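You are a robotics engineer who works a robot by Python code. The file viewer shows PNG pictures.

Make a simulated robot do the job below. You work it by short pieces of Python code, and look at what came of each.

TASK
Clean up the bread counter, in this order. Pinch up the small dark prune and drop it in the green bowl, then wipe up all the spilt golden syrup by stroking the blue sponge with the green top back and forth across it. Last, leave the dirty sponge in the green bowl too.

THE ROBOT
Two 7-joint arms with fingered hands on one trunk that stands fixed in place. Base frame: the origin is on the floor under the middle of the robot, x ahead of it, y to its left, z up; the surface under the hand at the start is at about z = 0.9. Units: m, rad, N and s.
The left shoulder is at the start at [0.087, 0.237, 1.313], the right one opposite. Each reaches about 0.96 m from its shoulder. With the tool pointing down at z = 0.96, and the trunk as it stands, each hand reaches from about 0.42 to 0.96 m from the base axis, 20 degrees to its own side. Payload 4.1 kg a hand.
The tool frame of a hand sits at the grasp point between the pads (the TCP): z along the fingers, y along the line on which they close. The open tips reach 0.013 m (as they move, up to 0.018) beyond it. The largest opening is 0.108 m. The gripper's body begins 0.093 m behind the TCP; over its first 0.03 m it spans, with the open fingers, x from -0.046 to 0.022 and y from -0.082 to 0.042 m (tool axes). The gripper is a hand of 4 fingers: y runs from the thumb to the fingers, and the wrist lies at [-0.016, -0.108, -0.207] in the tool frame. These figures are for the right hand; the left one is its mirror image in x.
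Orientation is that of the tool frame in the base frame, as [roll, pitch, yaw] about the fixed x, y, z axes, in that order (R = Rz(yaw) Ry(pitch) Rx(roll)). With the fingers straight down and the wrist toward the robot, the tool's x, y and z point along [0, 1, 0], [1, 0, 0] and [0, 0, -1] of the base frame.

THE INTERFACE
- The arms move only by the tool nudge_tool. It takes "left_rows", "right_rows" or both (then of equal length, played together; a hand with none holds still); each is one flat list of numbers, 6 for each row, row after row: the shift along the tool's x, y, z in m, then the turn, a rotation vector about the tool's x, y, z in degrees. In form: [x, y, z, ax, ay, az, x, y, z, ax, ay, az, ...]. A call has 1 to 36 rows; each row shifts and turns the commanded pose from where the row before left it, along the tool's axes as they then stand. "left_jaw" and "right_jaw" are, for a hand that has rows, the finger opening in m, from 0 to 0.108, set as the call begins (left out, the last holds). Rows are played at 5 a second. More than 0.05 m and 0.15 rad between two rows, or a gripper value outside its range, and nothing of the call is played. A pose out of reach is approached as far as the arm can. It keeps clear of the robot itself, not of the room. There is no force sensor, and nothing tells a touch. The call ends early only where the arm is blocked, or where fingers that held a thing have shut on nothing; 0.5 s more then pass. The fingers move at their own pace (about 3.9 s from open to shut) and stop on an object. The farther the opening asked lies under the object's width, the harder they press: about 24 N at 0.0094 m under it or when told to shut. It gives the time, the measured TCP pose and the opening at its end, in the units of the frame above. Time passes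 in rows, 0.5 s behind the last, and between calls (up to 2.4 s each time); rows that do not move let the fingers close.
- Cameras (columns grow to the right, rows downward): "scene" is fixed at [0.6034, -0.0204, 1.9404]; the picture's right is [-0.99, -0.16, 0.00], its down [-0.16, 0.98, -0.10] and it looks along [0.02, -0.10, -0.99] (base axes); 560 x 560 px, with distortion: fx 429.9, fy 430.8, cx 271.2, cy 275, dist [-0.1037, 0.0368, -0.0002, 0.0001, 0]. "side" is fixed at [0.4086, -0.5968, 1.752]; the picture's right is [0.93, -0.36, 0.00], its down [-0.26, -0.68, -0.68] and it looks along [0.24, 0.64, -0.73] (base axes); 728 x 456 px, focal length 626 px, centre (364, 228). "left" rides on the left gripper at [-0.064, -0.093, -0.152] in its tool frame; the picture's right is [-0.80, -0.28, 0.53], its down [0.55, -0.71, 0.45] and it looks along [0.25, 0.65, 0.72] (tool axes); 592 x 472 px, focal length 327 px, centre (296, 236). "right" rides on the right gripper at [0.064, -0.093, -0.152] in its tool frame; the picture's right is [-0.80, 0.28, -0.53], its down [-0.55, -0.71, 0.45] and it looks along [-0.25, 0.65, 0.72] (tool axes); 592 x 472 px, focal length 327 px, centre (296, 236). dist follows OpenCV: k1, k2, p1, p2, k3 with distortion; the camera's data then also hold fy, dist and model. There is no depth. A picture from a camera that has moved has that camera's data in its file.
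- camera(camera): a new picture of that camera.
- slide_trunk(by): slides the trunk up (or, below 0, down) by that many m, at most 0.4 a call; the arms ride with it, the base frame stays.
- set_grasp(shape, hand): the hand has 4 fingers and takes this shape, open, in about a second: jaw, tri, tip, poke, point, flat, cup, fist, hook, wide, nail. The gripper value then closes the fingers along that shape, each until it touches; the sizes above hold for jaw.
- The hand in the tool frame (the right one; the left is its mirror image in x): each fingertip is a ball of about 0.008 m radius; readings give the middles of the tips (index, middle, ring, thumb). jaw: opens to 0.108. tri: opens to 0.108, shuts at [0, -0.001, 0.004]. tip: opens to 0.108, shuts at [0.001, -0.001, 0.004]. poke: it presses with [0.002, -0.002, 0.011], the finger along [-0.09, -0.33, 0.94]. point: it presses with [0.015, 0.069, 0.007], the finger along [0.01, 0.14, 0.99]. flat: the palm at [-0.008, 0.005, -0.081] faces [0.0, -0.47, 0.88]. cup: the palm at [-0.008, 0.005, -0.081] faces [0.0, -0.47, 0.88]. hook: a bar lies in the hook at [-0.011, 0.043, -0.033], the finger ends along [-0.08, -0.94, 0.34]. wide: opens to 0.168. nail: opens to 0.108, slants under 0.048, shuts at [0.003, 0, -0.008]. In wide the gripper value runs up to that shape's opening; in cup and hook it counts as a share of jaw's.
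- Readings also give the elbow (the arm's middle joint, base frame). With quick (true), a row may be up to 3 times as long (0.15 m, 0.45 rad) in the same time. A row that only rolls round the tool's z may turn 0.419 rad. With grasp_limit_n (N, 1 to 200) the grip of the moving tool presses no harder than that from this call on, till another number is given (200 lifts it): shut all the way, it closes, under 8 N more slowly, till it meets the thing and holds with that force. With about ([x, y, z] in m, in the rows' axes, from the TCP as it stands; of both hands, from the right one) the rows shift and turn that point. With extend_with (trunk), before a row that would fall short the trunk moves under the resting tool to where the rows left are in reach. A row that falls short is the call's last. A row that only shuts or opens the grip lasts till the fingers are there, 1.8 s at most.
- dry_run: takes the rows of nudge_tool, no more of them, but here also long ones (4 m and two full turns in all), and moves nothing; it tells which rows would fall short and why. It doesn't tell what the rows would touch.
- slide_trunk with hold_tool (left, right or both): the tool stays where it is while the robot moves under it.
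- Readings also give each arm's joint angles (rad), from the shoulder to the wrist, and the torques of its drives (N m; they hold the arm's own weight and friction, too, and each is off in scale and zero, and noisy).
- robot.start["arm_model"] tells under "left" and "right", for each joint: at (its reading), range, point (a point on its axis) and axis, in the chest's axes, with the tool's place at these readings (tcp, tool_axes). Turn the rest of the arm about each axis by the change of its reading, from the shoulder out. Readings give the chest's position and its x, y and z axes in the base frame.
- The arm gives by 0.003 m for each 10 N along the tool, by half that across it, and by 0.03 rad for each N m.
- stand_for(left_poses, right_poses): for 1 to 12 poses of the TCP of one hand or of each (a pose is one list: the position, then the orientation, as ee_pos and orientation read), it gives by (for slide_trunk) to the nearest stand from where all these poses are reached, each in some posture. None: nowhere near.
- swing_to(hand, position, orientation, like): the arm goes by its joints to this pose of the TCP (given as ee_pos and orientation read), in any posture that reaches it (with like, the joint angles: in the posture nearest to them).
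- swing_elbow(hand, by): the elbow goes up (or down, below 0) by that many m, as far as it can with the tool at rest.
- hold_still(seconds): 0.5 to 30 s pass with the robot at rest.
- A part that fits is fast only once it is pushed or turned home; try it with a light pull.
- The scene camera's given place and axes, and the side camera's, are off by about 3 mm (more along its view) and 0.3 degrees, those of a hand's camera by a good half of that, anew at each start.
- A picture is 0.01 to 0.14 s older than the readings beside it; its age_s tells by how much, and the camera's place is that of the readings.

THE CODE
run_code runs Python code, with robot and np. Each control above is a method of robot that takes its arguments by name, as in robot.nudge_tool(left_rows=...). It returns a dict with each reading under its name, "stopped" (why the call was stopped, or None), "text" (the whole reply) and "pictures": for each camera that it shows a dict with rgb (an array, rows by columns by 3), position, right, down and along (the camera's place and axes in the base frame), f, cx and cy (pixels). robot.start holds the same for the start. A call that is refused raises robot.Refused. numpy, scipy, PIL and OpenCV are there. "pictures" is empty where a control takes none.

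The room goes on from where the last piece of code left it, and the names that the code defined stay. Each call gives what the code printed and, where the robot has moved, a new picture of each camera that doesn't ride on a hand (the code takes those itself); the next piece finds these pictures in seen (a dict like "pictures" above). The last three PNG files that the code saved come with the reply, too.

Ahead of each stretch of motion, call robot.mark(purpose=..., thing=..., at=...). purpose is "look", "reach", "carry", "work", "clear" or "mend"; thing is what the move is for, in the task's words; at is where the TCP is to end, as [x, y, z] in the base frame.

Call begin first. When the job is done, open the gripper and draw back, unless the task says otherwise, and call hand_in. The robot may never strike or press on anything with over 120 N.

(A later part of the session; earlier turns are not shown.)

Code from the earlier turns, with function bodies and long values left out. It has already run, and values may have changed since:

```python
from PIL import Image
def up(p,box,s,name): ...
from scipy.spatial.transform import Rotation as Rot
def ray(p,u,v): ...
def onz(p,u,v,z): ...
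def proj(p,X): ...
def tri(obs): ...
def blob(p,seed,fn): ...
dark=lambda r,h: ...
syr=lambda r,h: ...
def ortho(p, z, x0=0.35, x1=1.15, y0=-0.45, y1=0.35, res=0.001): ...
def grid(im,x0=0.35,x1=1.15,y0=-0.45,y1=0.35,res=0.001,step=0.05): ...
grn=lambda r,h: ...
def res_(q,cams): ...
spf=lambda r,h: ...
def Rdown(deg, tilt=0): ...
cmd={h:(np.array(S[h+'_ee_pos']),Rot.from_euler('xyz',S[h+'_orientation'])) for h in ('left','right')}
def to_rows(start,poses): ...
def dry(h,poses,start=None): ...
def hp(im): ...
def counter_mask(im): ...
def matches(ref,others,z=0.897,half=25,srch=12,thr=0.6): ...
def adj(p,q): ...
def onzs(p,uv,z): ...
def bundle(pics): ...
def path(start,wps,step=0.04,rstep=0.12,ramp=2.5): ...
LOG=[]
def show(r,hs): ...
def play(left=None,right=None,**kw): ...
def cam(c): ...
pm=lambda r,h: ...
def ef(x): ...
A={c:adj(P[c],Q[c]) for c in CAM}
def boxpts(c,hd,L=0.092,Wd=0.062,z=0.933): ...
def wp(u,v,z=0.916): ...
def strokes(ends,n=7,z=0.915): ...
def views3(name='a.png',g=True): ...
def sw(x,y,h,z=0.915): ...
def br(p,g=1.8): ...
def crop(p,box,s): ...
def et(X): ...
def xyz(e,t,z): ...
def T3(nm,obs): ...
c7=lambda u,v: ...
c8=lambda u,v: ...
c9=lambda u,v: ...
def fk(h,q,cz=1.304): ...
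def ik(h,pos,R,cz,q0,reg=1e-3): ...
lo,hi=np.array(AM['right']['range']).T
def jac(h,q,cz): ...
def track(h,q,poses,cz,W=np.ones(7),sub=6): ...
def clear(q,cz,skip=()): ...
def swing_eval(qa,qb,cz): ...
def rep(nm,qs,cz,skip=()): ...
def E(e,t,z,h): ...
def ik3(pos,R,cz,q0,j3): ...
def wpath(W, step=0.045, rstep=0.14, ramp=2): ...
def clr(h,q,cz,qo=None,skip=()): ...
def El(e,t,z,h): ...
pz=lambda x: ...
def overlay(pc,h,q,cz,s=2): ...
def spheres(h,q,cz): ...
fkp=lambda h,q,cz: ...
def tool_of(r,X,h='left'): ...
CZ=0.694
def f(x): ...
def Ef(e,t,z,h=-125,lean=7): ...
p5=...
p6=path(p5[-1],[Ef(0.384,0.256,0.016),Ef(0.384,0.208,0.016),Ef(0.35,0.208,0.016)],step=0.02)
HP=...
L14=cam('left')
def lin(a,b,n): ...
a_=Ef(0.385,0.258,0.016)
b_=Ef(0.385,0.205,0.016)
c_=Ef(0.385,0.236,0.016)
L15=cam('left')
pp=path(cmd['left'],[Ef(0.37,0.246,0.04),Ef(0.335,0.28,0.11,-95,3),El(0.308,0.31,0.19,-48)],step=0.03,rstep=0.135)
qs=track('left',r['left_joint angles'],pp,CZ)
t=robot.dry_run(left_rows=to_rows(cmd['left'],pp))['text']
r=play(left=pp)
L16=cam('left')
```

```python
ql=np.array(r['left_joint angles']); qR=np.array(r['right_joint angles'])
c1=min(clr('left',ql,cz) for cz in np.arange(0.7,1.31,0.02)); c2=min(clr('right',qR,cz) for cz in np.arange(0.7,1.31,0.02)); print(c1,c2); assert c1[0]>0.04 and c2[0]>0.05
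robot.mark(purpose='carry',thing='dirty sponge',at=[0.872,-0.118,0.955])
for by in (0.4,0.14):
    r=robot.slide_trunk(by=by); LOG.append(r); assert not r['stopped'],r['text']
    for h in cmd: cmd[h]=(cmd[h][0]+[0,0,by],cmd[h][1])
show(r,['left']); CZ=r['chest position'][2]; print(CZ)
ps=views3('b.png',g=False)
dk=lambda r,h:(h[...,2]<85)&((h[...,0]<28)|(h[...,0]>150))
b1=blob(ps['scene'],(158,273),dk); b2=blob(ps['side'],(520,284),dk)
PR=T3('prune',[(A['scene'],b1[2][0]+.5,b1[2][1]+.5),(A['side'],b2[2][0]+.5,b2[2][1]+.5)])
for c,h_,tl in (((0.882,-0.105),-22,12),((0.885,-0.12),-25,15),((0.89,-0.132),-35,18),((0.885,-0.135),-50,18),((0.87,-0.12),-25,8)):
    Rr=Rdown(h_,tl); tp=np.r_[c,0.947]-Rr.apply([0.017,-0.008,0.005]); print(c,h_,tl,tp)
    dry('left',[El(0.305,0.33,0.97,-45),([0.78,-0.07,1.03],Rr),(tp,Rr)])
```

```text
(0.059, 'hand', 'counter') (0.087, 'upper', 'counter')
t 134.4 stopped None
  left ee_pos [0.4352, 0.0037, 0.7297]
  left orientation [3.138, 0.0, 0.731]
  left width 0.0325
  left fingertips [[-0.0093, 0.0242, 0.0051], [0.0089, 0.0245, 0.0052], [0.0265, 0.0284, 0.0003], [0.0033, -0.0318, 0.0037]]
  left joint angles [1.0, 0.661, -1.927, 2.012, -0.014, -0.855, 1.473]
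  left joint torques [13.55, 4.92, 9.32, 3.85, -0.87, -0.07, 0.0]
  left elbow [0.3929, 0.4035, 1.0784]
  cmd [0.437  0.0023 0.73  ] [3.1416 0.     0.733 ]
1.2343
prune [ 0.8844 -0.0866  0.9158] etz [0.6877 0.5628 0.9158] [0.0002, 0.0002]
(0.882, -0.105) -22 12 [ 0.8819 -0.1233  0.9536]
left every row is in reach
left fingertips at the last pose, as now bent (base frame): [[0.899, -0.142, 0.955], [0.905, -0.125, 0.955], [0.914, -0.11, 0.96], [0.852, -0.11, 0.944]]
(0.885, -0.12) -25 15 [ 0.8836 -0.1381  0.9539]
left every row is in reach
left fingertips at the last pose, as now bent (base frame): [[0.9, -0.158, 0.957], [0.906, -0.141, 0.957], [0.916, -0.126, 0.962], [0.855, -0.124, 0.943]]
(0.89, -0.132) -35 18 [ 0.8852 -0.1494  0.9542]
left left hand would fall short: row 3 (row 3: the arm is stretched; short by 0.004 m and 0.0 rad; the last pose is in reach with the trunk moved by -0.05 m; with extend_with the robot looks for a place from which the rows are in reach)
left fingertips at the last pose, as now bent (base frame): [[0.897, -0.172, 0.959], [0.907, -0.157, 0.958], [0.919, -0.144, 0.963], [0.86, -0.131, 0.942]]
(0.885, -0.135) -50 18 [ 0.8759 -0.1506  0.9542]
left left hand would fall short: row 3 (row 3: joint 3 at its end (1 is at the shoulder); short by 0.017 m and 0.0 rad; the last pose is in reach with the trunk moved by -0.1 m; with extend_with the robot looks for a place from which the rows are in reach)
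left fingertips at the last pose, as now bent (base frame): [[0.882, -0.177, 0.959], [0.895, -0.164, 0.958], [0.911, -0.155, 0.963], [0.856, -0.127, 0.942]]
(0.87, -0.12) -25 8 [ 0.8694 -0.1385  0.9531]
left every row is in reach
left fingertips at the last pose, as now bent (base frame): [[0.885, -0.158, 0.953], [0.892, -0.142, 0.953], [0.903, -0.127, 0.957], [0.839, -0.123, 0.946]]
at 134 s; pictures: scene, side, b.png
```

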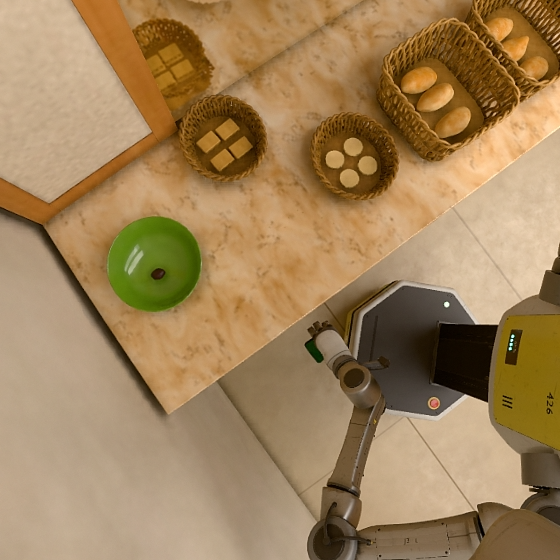

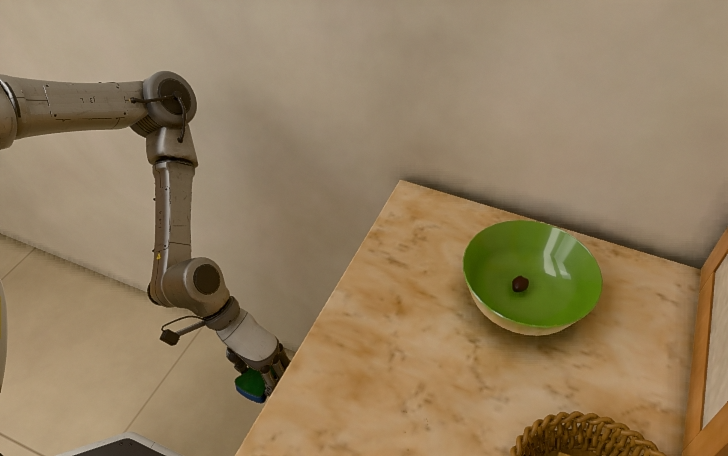

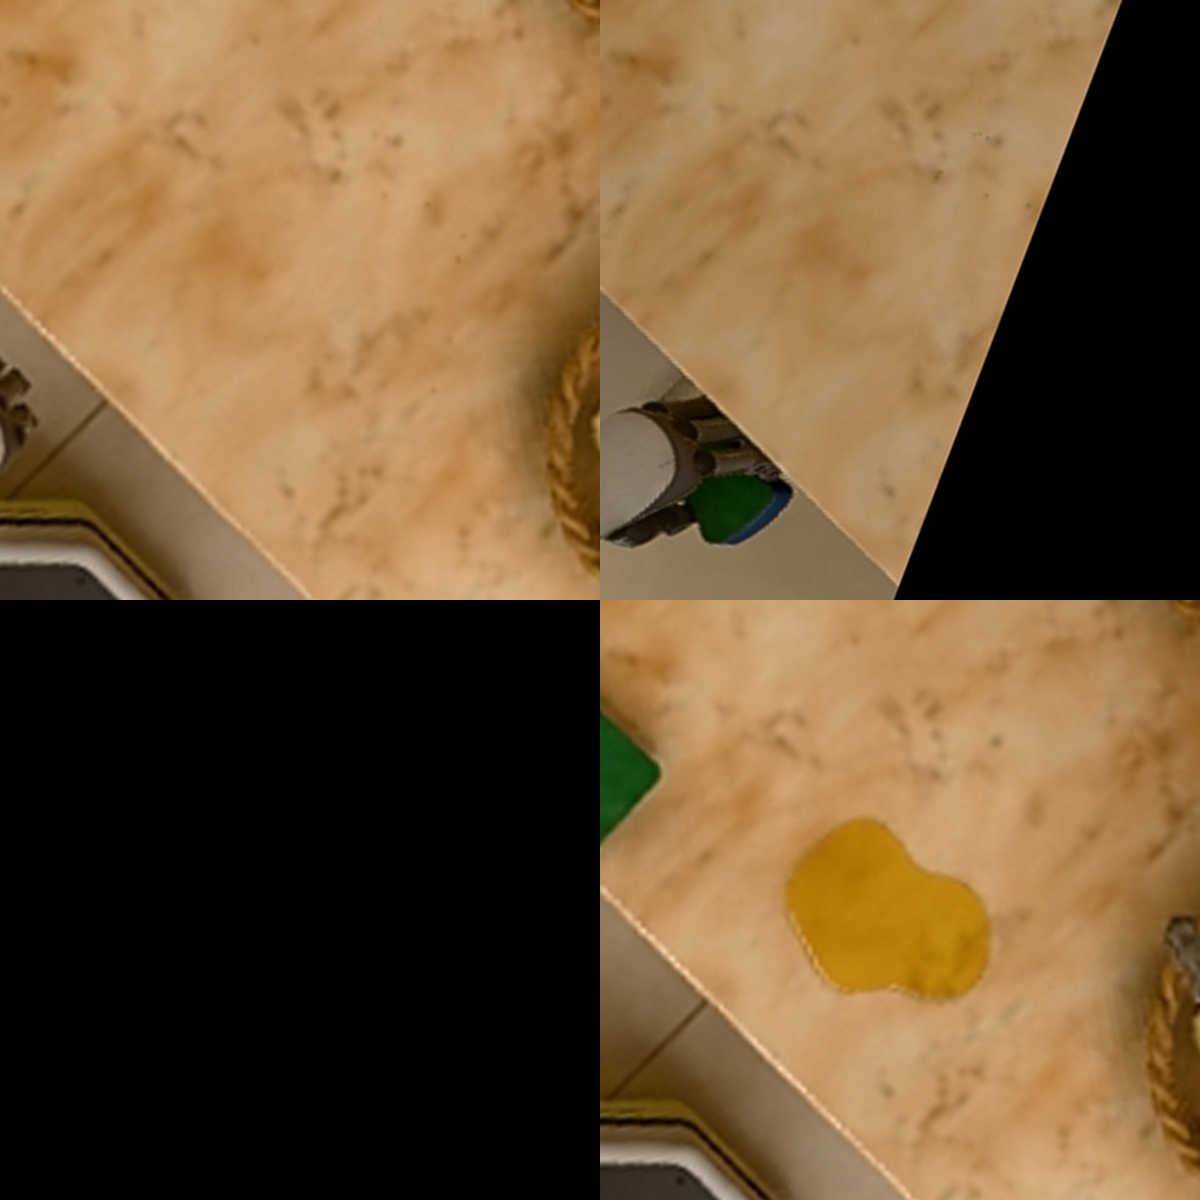

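```python
Rr=Rdown(-22,11); tp=np.array([0.880,-0.120,0.946])-Rr.apply([0.017,-0.008,0.005]); print(tp)
pp=path(cmd['left'],[El(0.305,0.335,0.87,-44),El(0.335,0.36,0.97,-40),([0.74,-0.10,1.035],Rdown(-26,8)),([0.845,-0.13,1.025],Rr),(tp+[-0.002,0,0.03],Rr),(tp,Rr)],step=0.04,ramp=3)
qs=track('left',r['left_joint angles'],pp,CZ); print(len(pp),np.round(qs[-1],2),np.round(np.minimum(qs-lo,hi-qs).min(0),2),min(clr('left',q,CZ,qR) for q in qs))
for p,R_ in pp: print(np.round(p,3),np.round(et(p+R_.apply(HP))[:,0].max(),3),round(np.hypot(p[0]-0.882,p[1]+0.103),3))
t=robot.dry_run(left_rows=to_rows(cmd['left'],pp))['text'];print(t); assert 'every row' in t
assert all(p[2]>0.935 or et(p+R_.apply(HP))[:,0].max()<0.39 for p,R_ in pp)
robot.mark(purpose='carry',thing='dirty sponge',at=[float(x) for x in tp])
r=play(left=pp)
L17=cam('left'); up(L17,(0,0,592,472),2,'a.png'); up(cam('side'),(430,180,630,350),5,'b.png')
```

```text
[ 0.88   -0.1383  0.9524]
21 [ 1.52 -0.21 -1.72  0.09  1.72 -0.55  0.32] [1.31 0.2  0.64 0.05 1.15 1.   1.5 ] (0.016, 'sponge', 'counter')
[0.437 0.005 0.74 ] 0.375 0.458
[0.438 0.01  0.764] 0.372 0.458
[0.442 0.016 0.8  ] 0.37 0.456
[0.447 0.021 0.84 ] 0.37 0.452
[0.454 0.022 0.879] 0.374 0.446
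[0.464 0.021 0.918] 0.381 0.436
[0.48  0.02  0.954] 0.393 0.421
[0.508 0.015 0.981] 0.416 0.392
[0.541 0.    0.998] 0.448 0.356
[ 0.575 -0.017  1.01 ] 0.483 0.319
[ 0.609 -0.036  1.019] 0.519 0.281
[ 0.643 -0.055  1.026] 0.554 0.243
[ 0.679 -0.073  1.031] 0.591 0.206
[ 0.715 -0.09   1.034] 0.627 0.168
[ 0.752 -0.104  1.035] 0.663 0.13
[ 0.79  -0.115  1.033] 0.697 0.092
[ 0.829 -0.126  1.028] 0.73 0.058
[ 0.863 -0.135  1.012] 0.761 0.037
[ 0.878 -0.138  0.982] 0.774 0.036
[ 0.88  -0.138  0.96 ] 0.775 0.035
[ 0.88  -0.138  0.952] 0.775 0.035
every row is in reach
left fingertips at the last pose, as now bent (base frame): [[0.897, -0.157, 0.954], [0.903, -0.14, 0.953], [0.913, -0.124, 0.958], [0.85, -0.125, 0.944]]
t 139.0 stopped None
  left ee_pos [0.8765, -0.1425, 0.9647]
  left orientation [2.951, 0.002, 1.184]
  left width 0.0325
  left fingertips [[-0.0093, 0.0242, 0.0051], [0.0089, 0.0245, 0.0052], [0.0265, 0.0284, 0.0003], [0.0033, -0.0318, 0.0037]]
  left joint angles [1.58, -0.059, -1.819, 0.408, 1.524, -0.52, 0.672]
  left joint torques [21.38, 8.26, 2.38, -5.22, -0.86, 0.55, 0.09]
  left elbow [0.437, 0.0787, 1.2049]
  cmd [ 0.88   -0.1383  0.9524] [2.9496 0.     1.1868]
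at 139 s; pictures: scene, side, a.png, b.png
```

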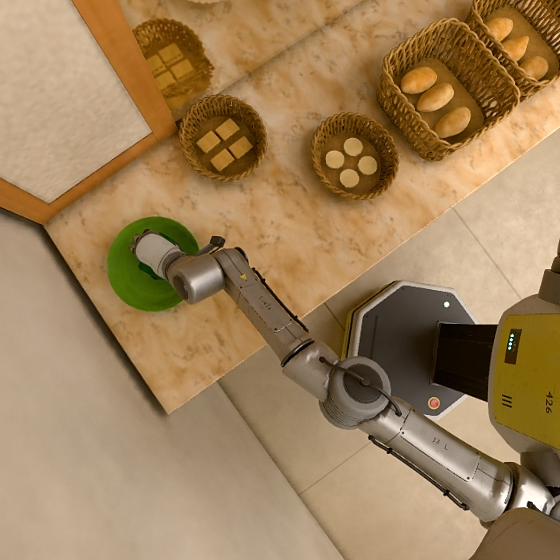

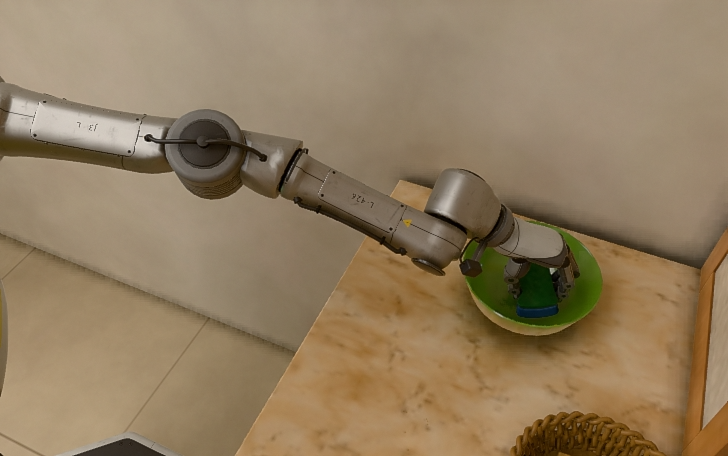

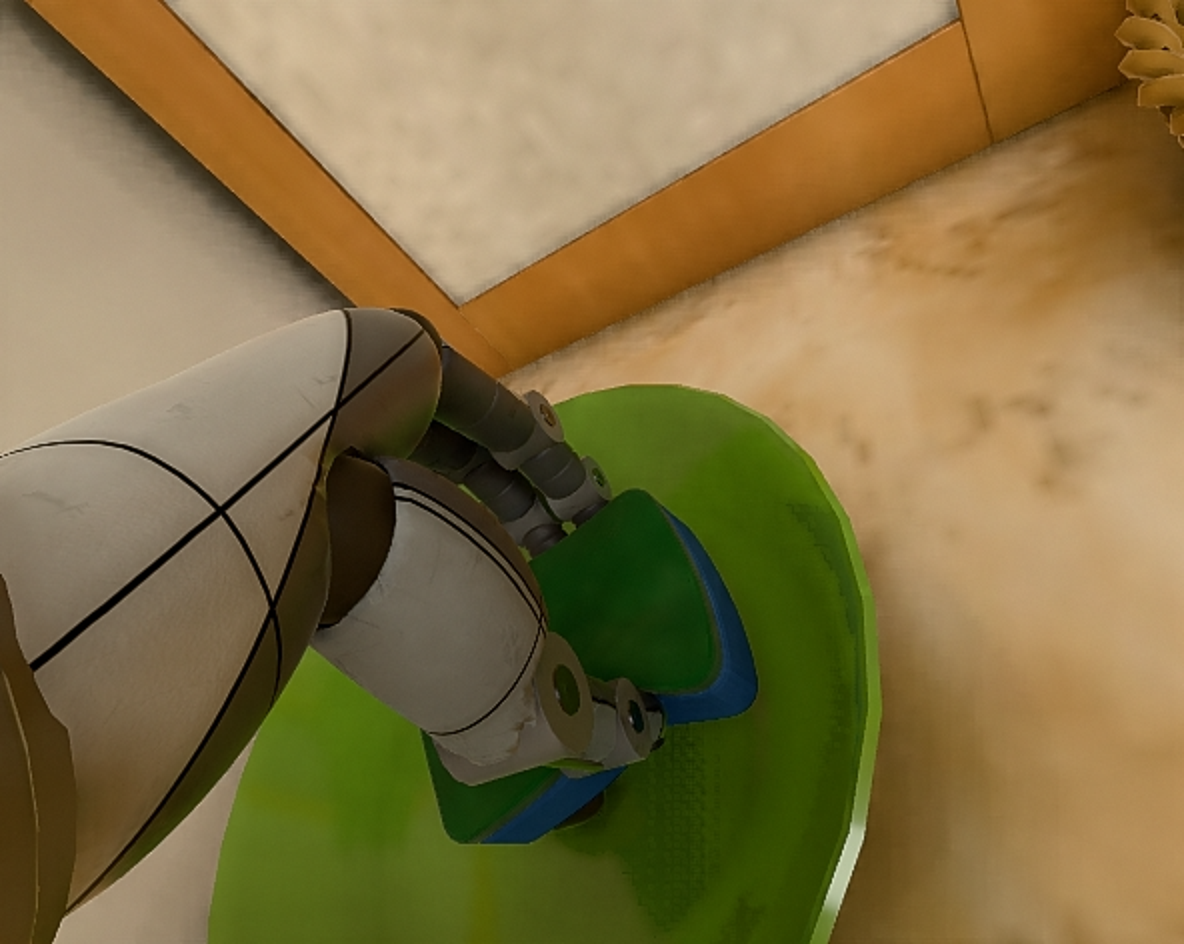

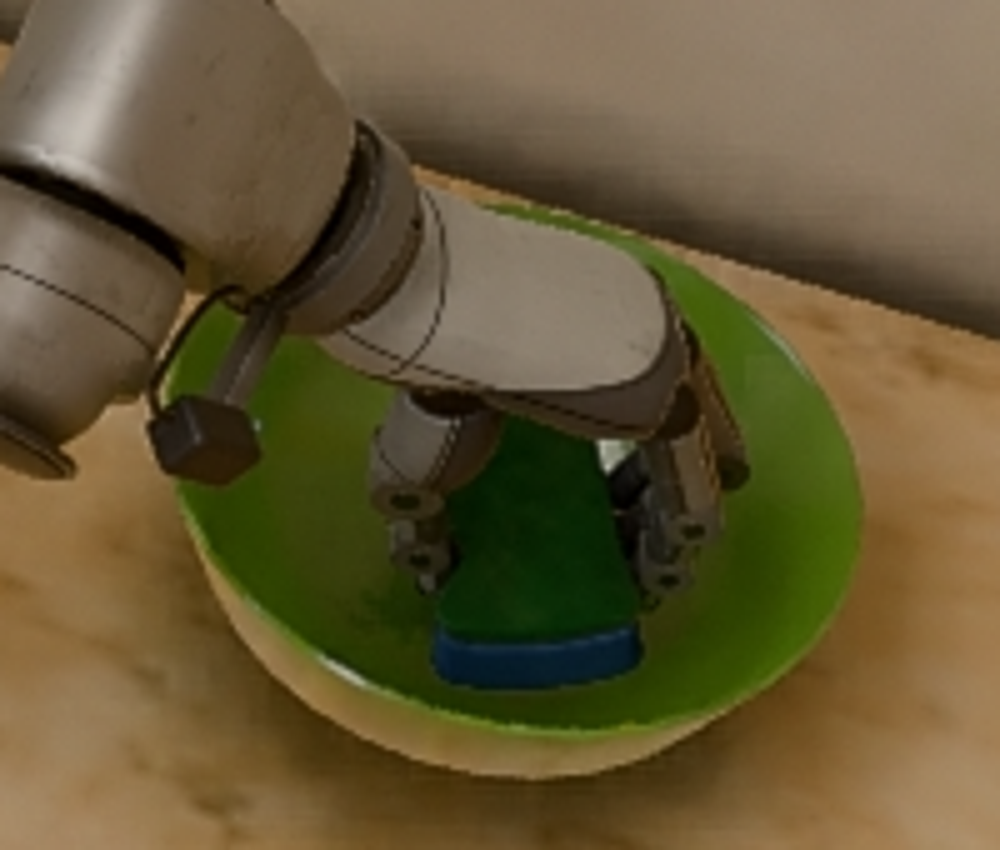

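```python
Lx=cam('left'); now=Lx['position']-Rr.apply([-0.064,-0.093,-0.152]); print(now,r['chest position'])
assert np.linalg.norm(now-tp)<0.016
robot.mark(purpose='clear',thing='dirty sponge',at=[0.60,0.16,1.10])
r=play(left=[cmd['left']],left_jaw=0.078)
L18=cam('left'); up(L18,(0,0,592,472),2,'a.png')
pp=path(cmd['left'],[(tp+[-0.014,0.006,0.05],Rr),([0.82,-0.10,1.05],Rr),([0.60,0.16,1.10],Rdown(-15))],step=0.04,ramp=3)
qs=track('left',r['left_joint angles'],pp,CZ); print(min(clr('left',q,CZ,qR) for q in qs))
r=play(left=pp)
ps=views3('d.png',g=False)
Image.fromarray(np.hstack([crop(ps['scene'],(95,205,215,325),6),crop(ps['side'],(455,215,610,335),6)])).save('b.png')
```

```text
[ 0.8789 -0.142   0.9647] [0.0053, -0.0002, 1.2338]
t 140.5 stopped None
  left ee_pos [0.8779, -0.142, 0.9643]
  left orientation [2.951, 0.001, 1.184]
  left width 0.0774
  left fingertips [[-0.0089, 0.047, 0.005], [0.0095, 0.0469, 0.0042], [0.0269, 0.0466, 0.001], [0.0048, -0.046, 0.0033]]
  left joint angles [1.578, -0.061, -1.819, 0.408, 1.52, -0.52, 0.674]
  left joint torques [21.13, 8.23, 2.32, -4.45, -0.83, 0.69, -0.07]
  left elbow [0.4391, 0.0761, 1.2046]
  cmd [ 0.88   -0.1383  0.9524] [2.9496 0.     1.1868]
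(0.038, 'sponge', 'counter')
t 144.5 stopped None
  left ee_pos [0.5955, 0.1617, 1.1114]
  left orientation [-3.138, 0.0, 1.308]
  left width 0.0773
  left fingertips [[-0.0089, 0.047, 0.005], [0.0095, 0.0469, 0.0042], [0.0269, 0.0466, 0.001], [0.0048, -0.046, 0.0033]]
  left joint angles [2.009, 1.223, -2.012, 2.306, 1.038, -0.833, 1.478]
  left joint torques [13.98, 2.45, 10.22, -3.73, -0.99, -0.16, 0.07]
  left elbow [0.3266, 0.4776, 1.4411]
  cmd [0.6  0.16 1.1 ] [3.1416 0.     1.309 ]
at 145 s; pictures: scene, side, a.png, d.png, b.png
```

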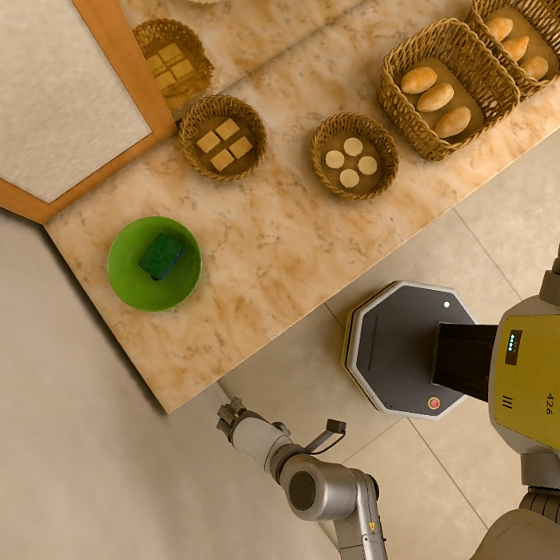

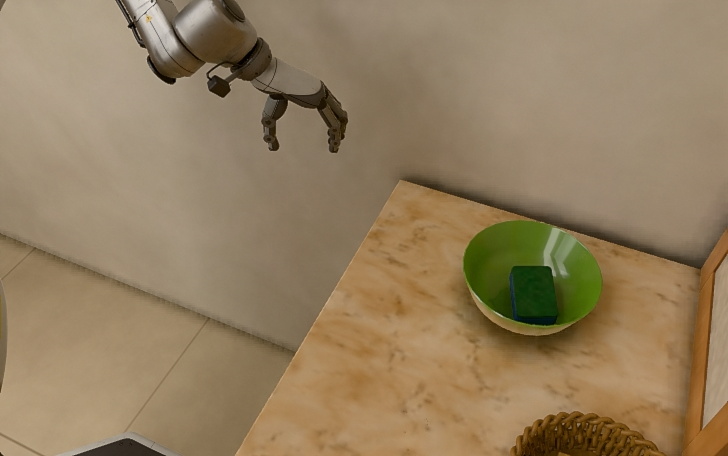

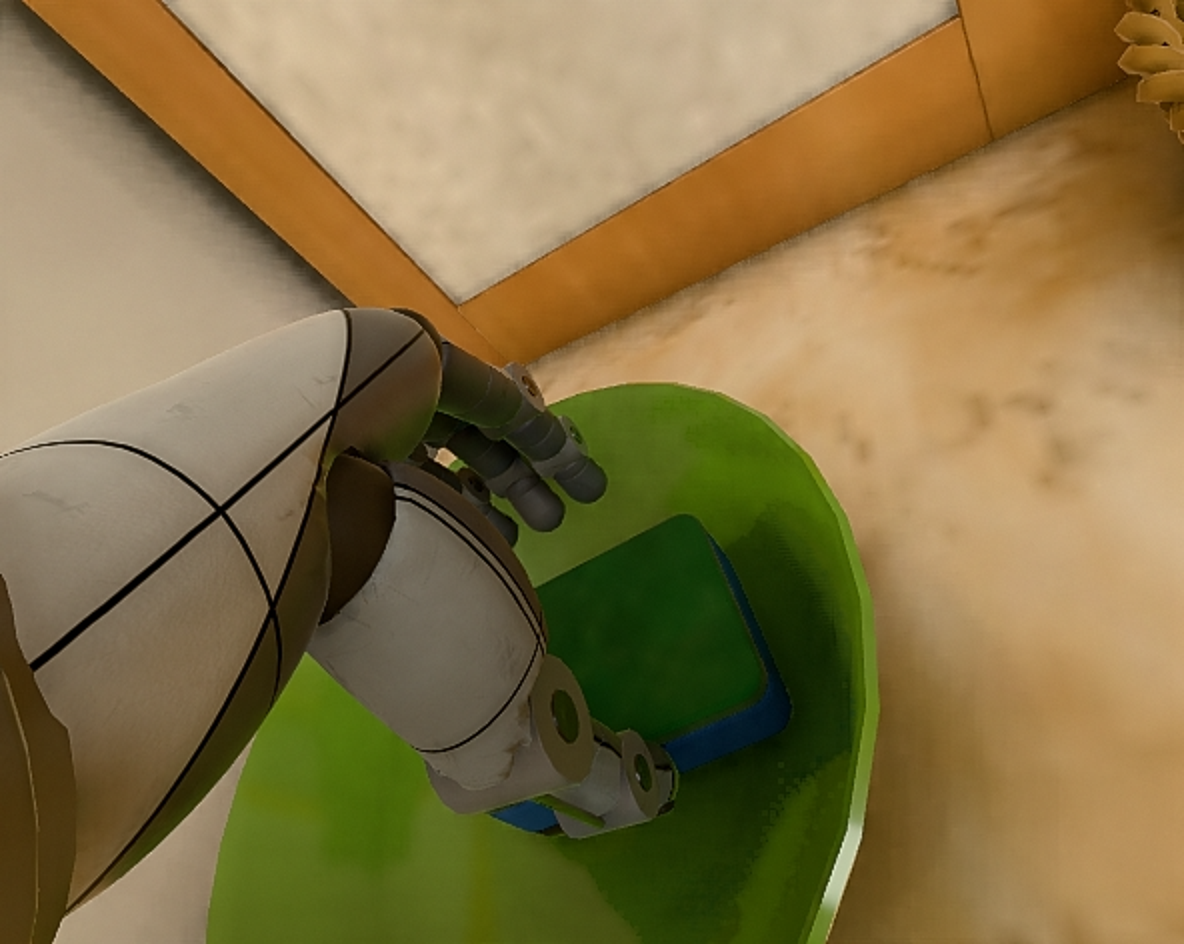

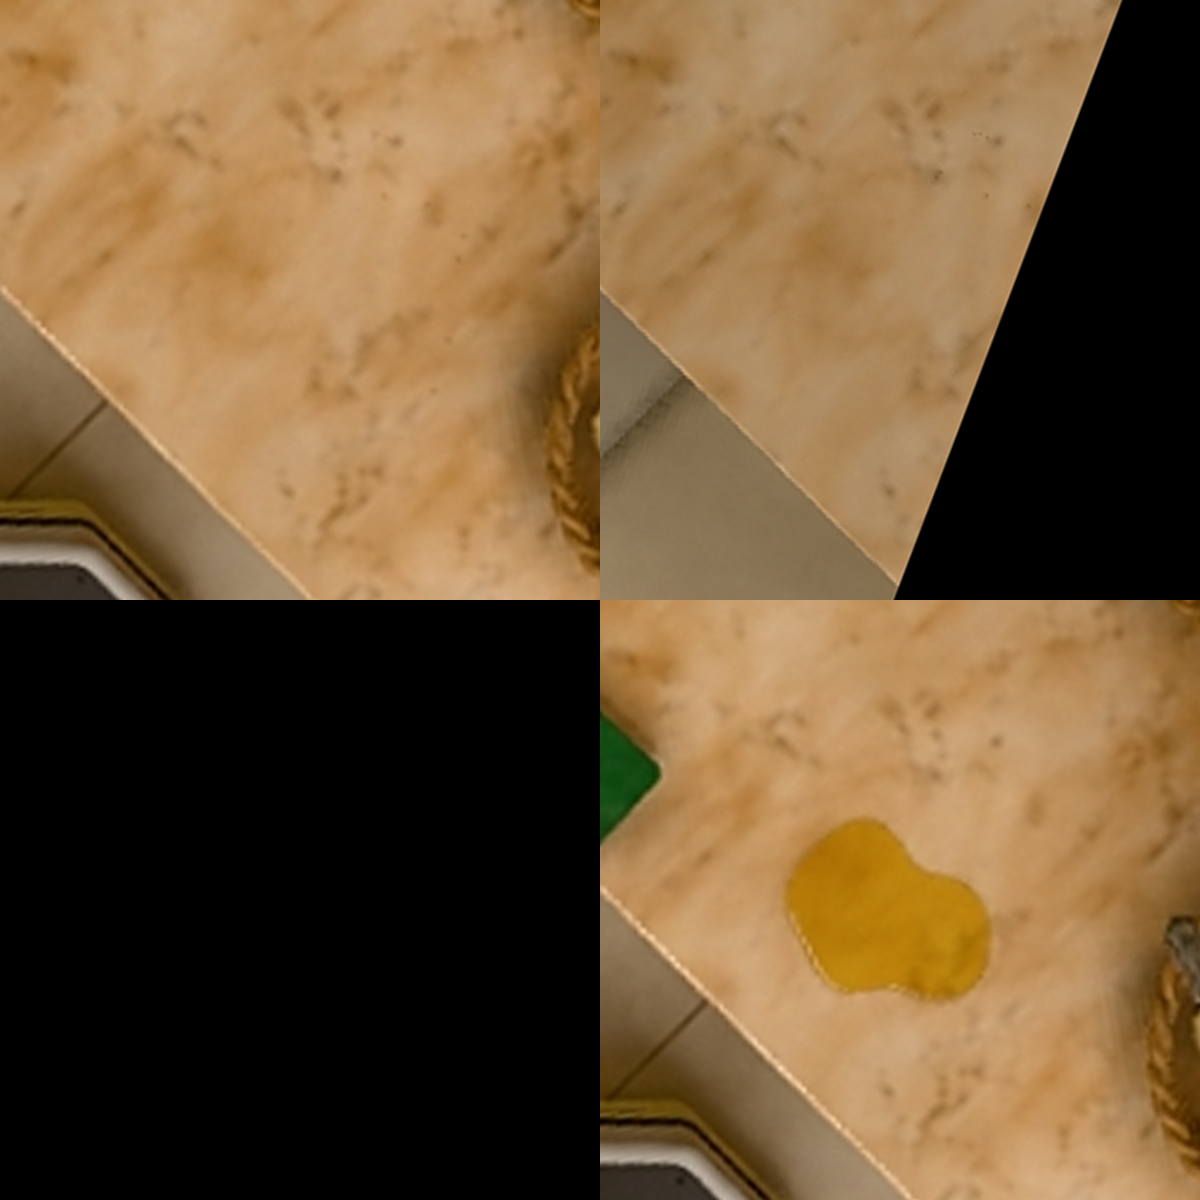

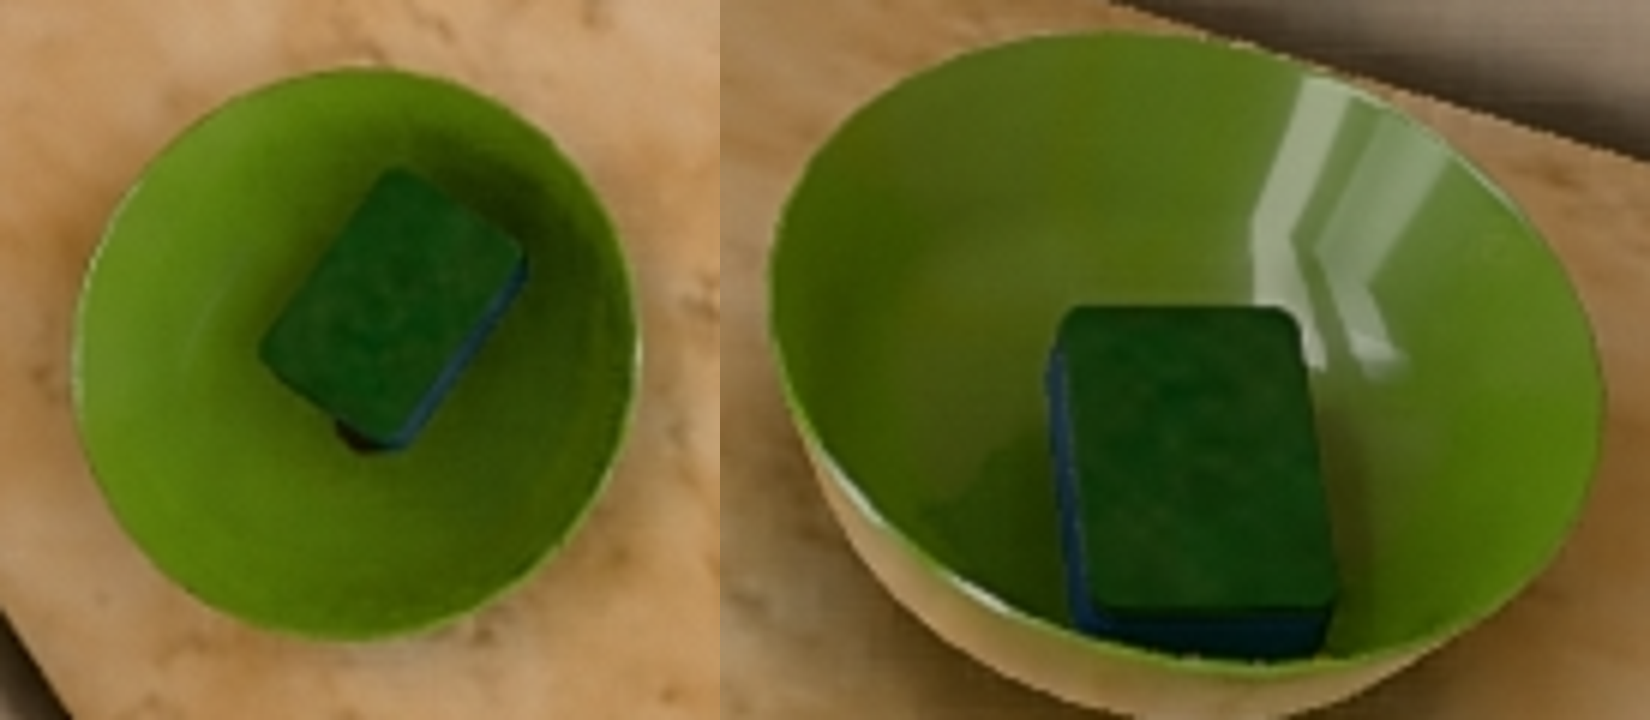

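Request:
hand_in()

```text
Handed in.
```

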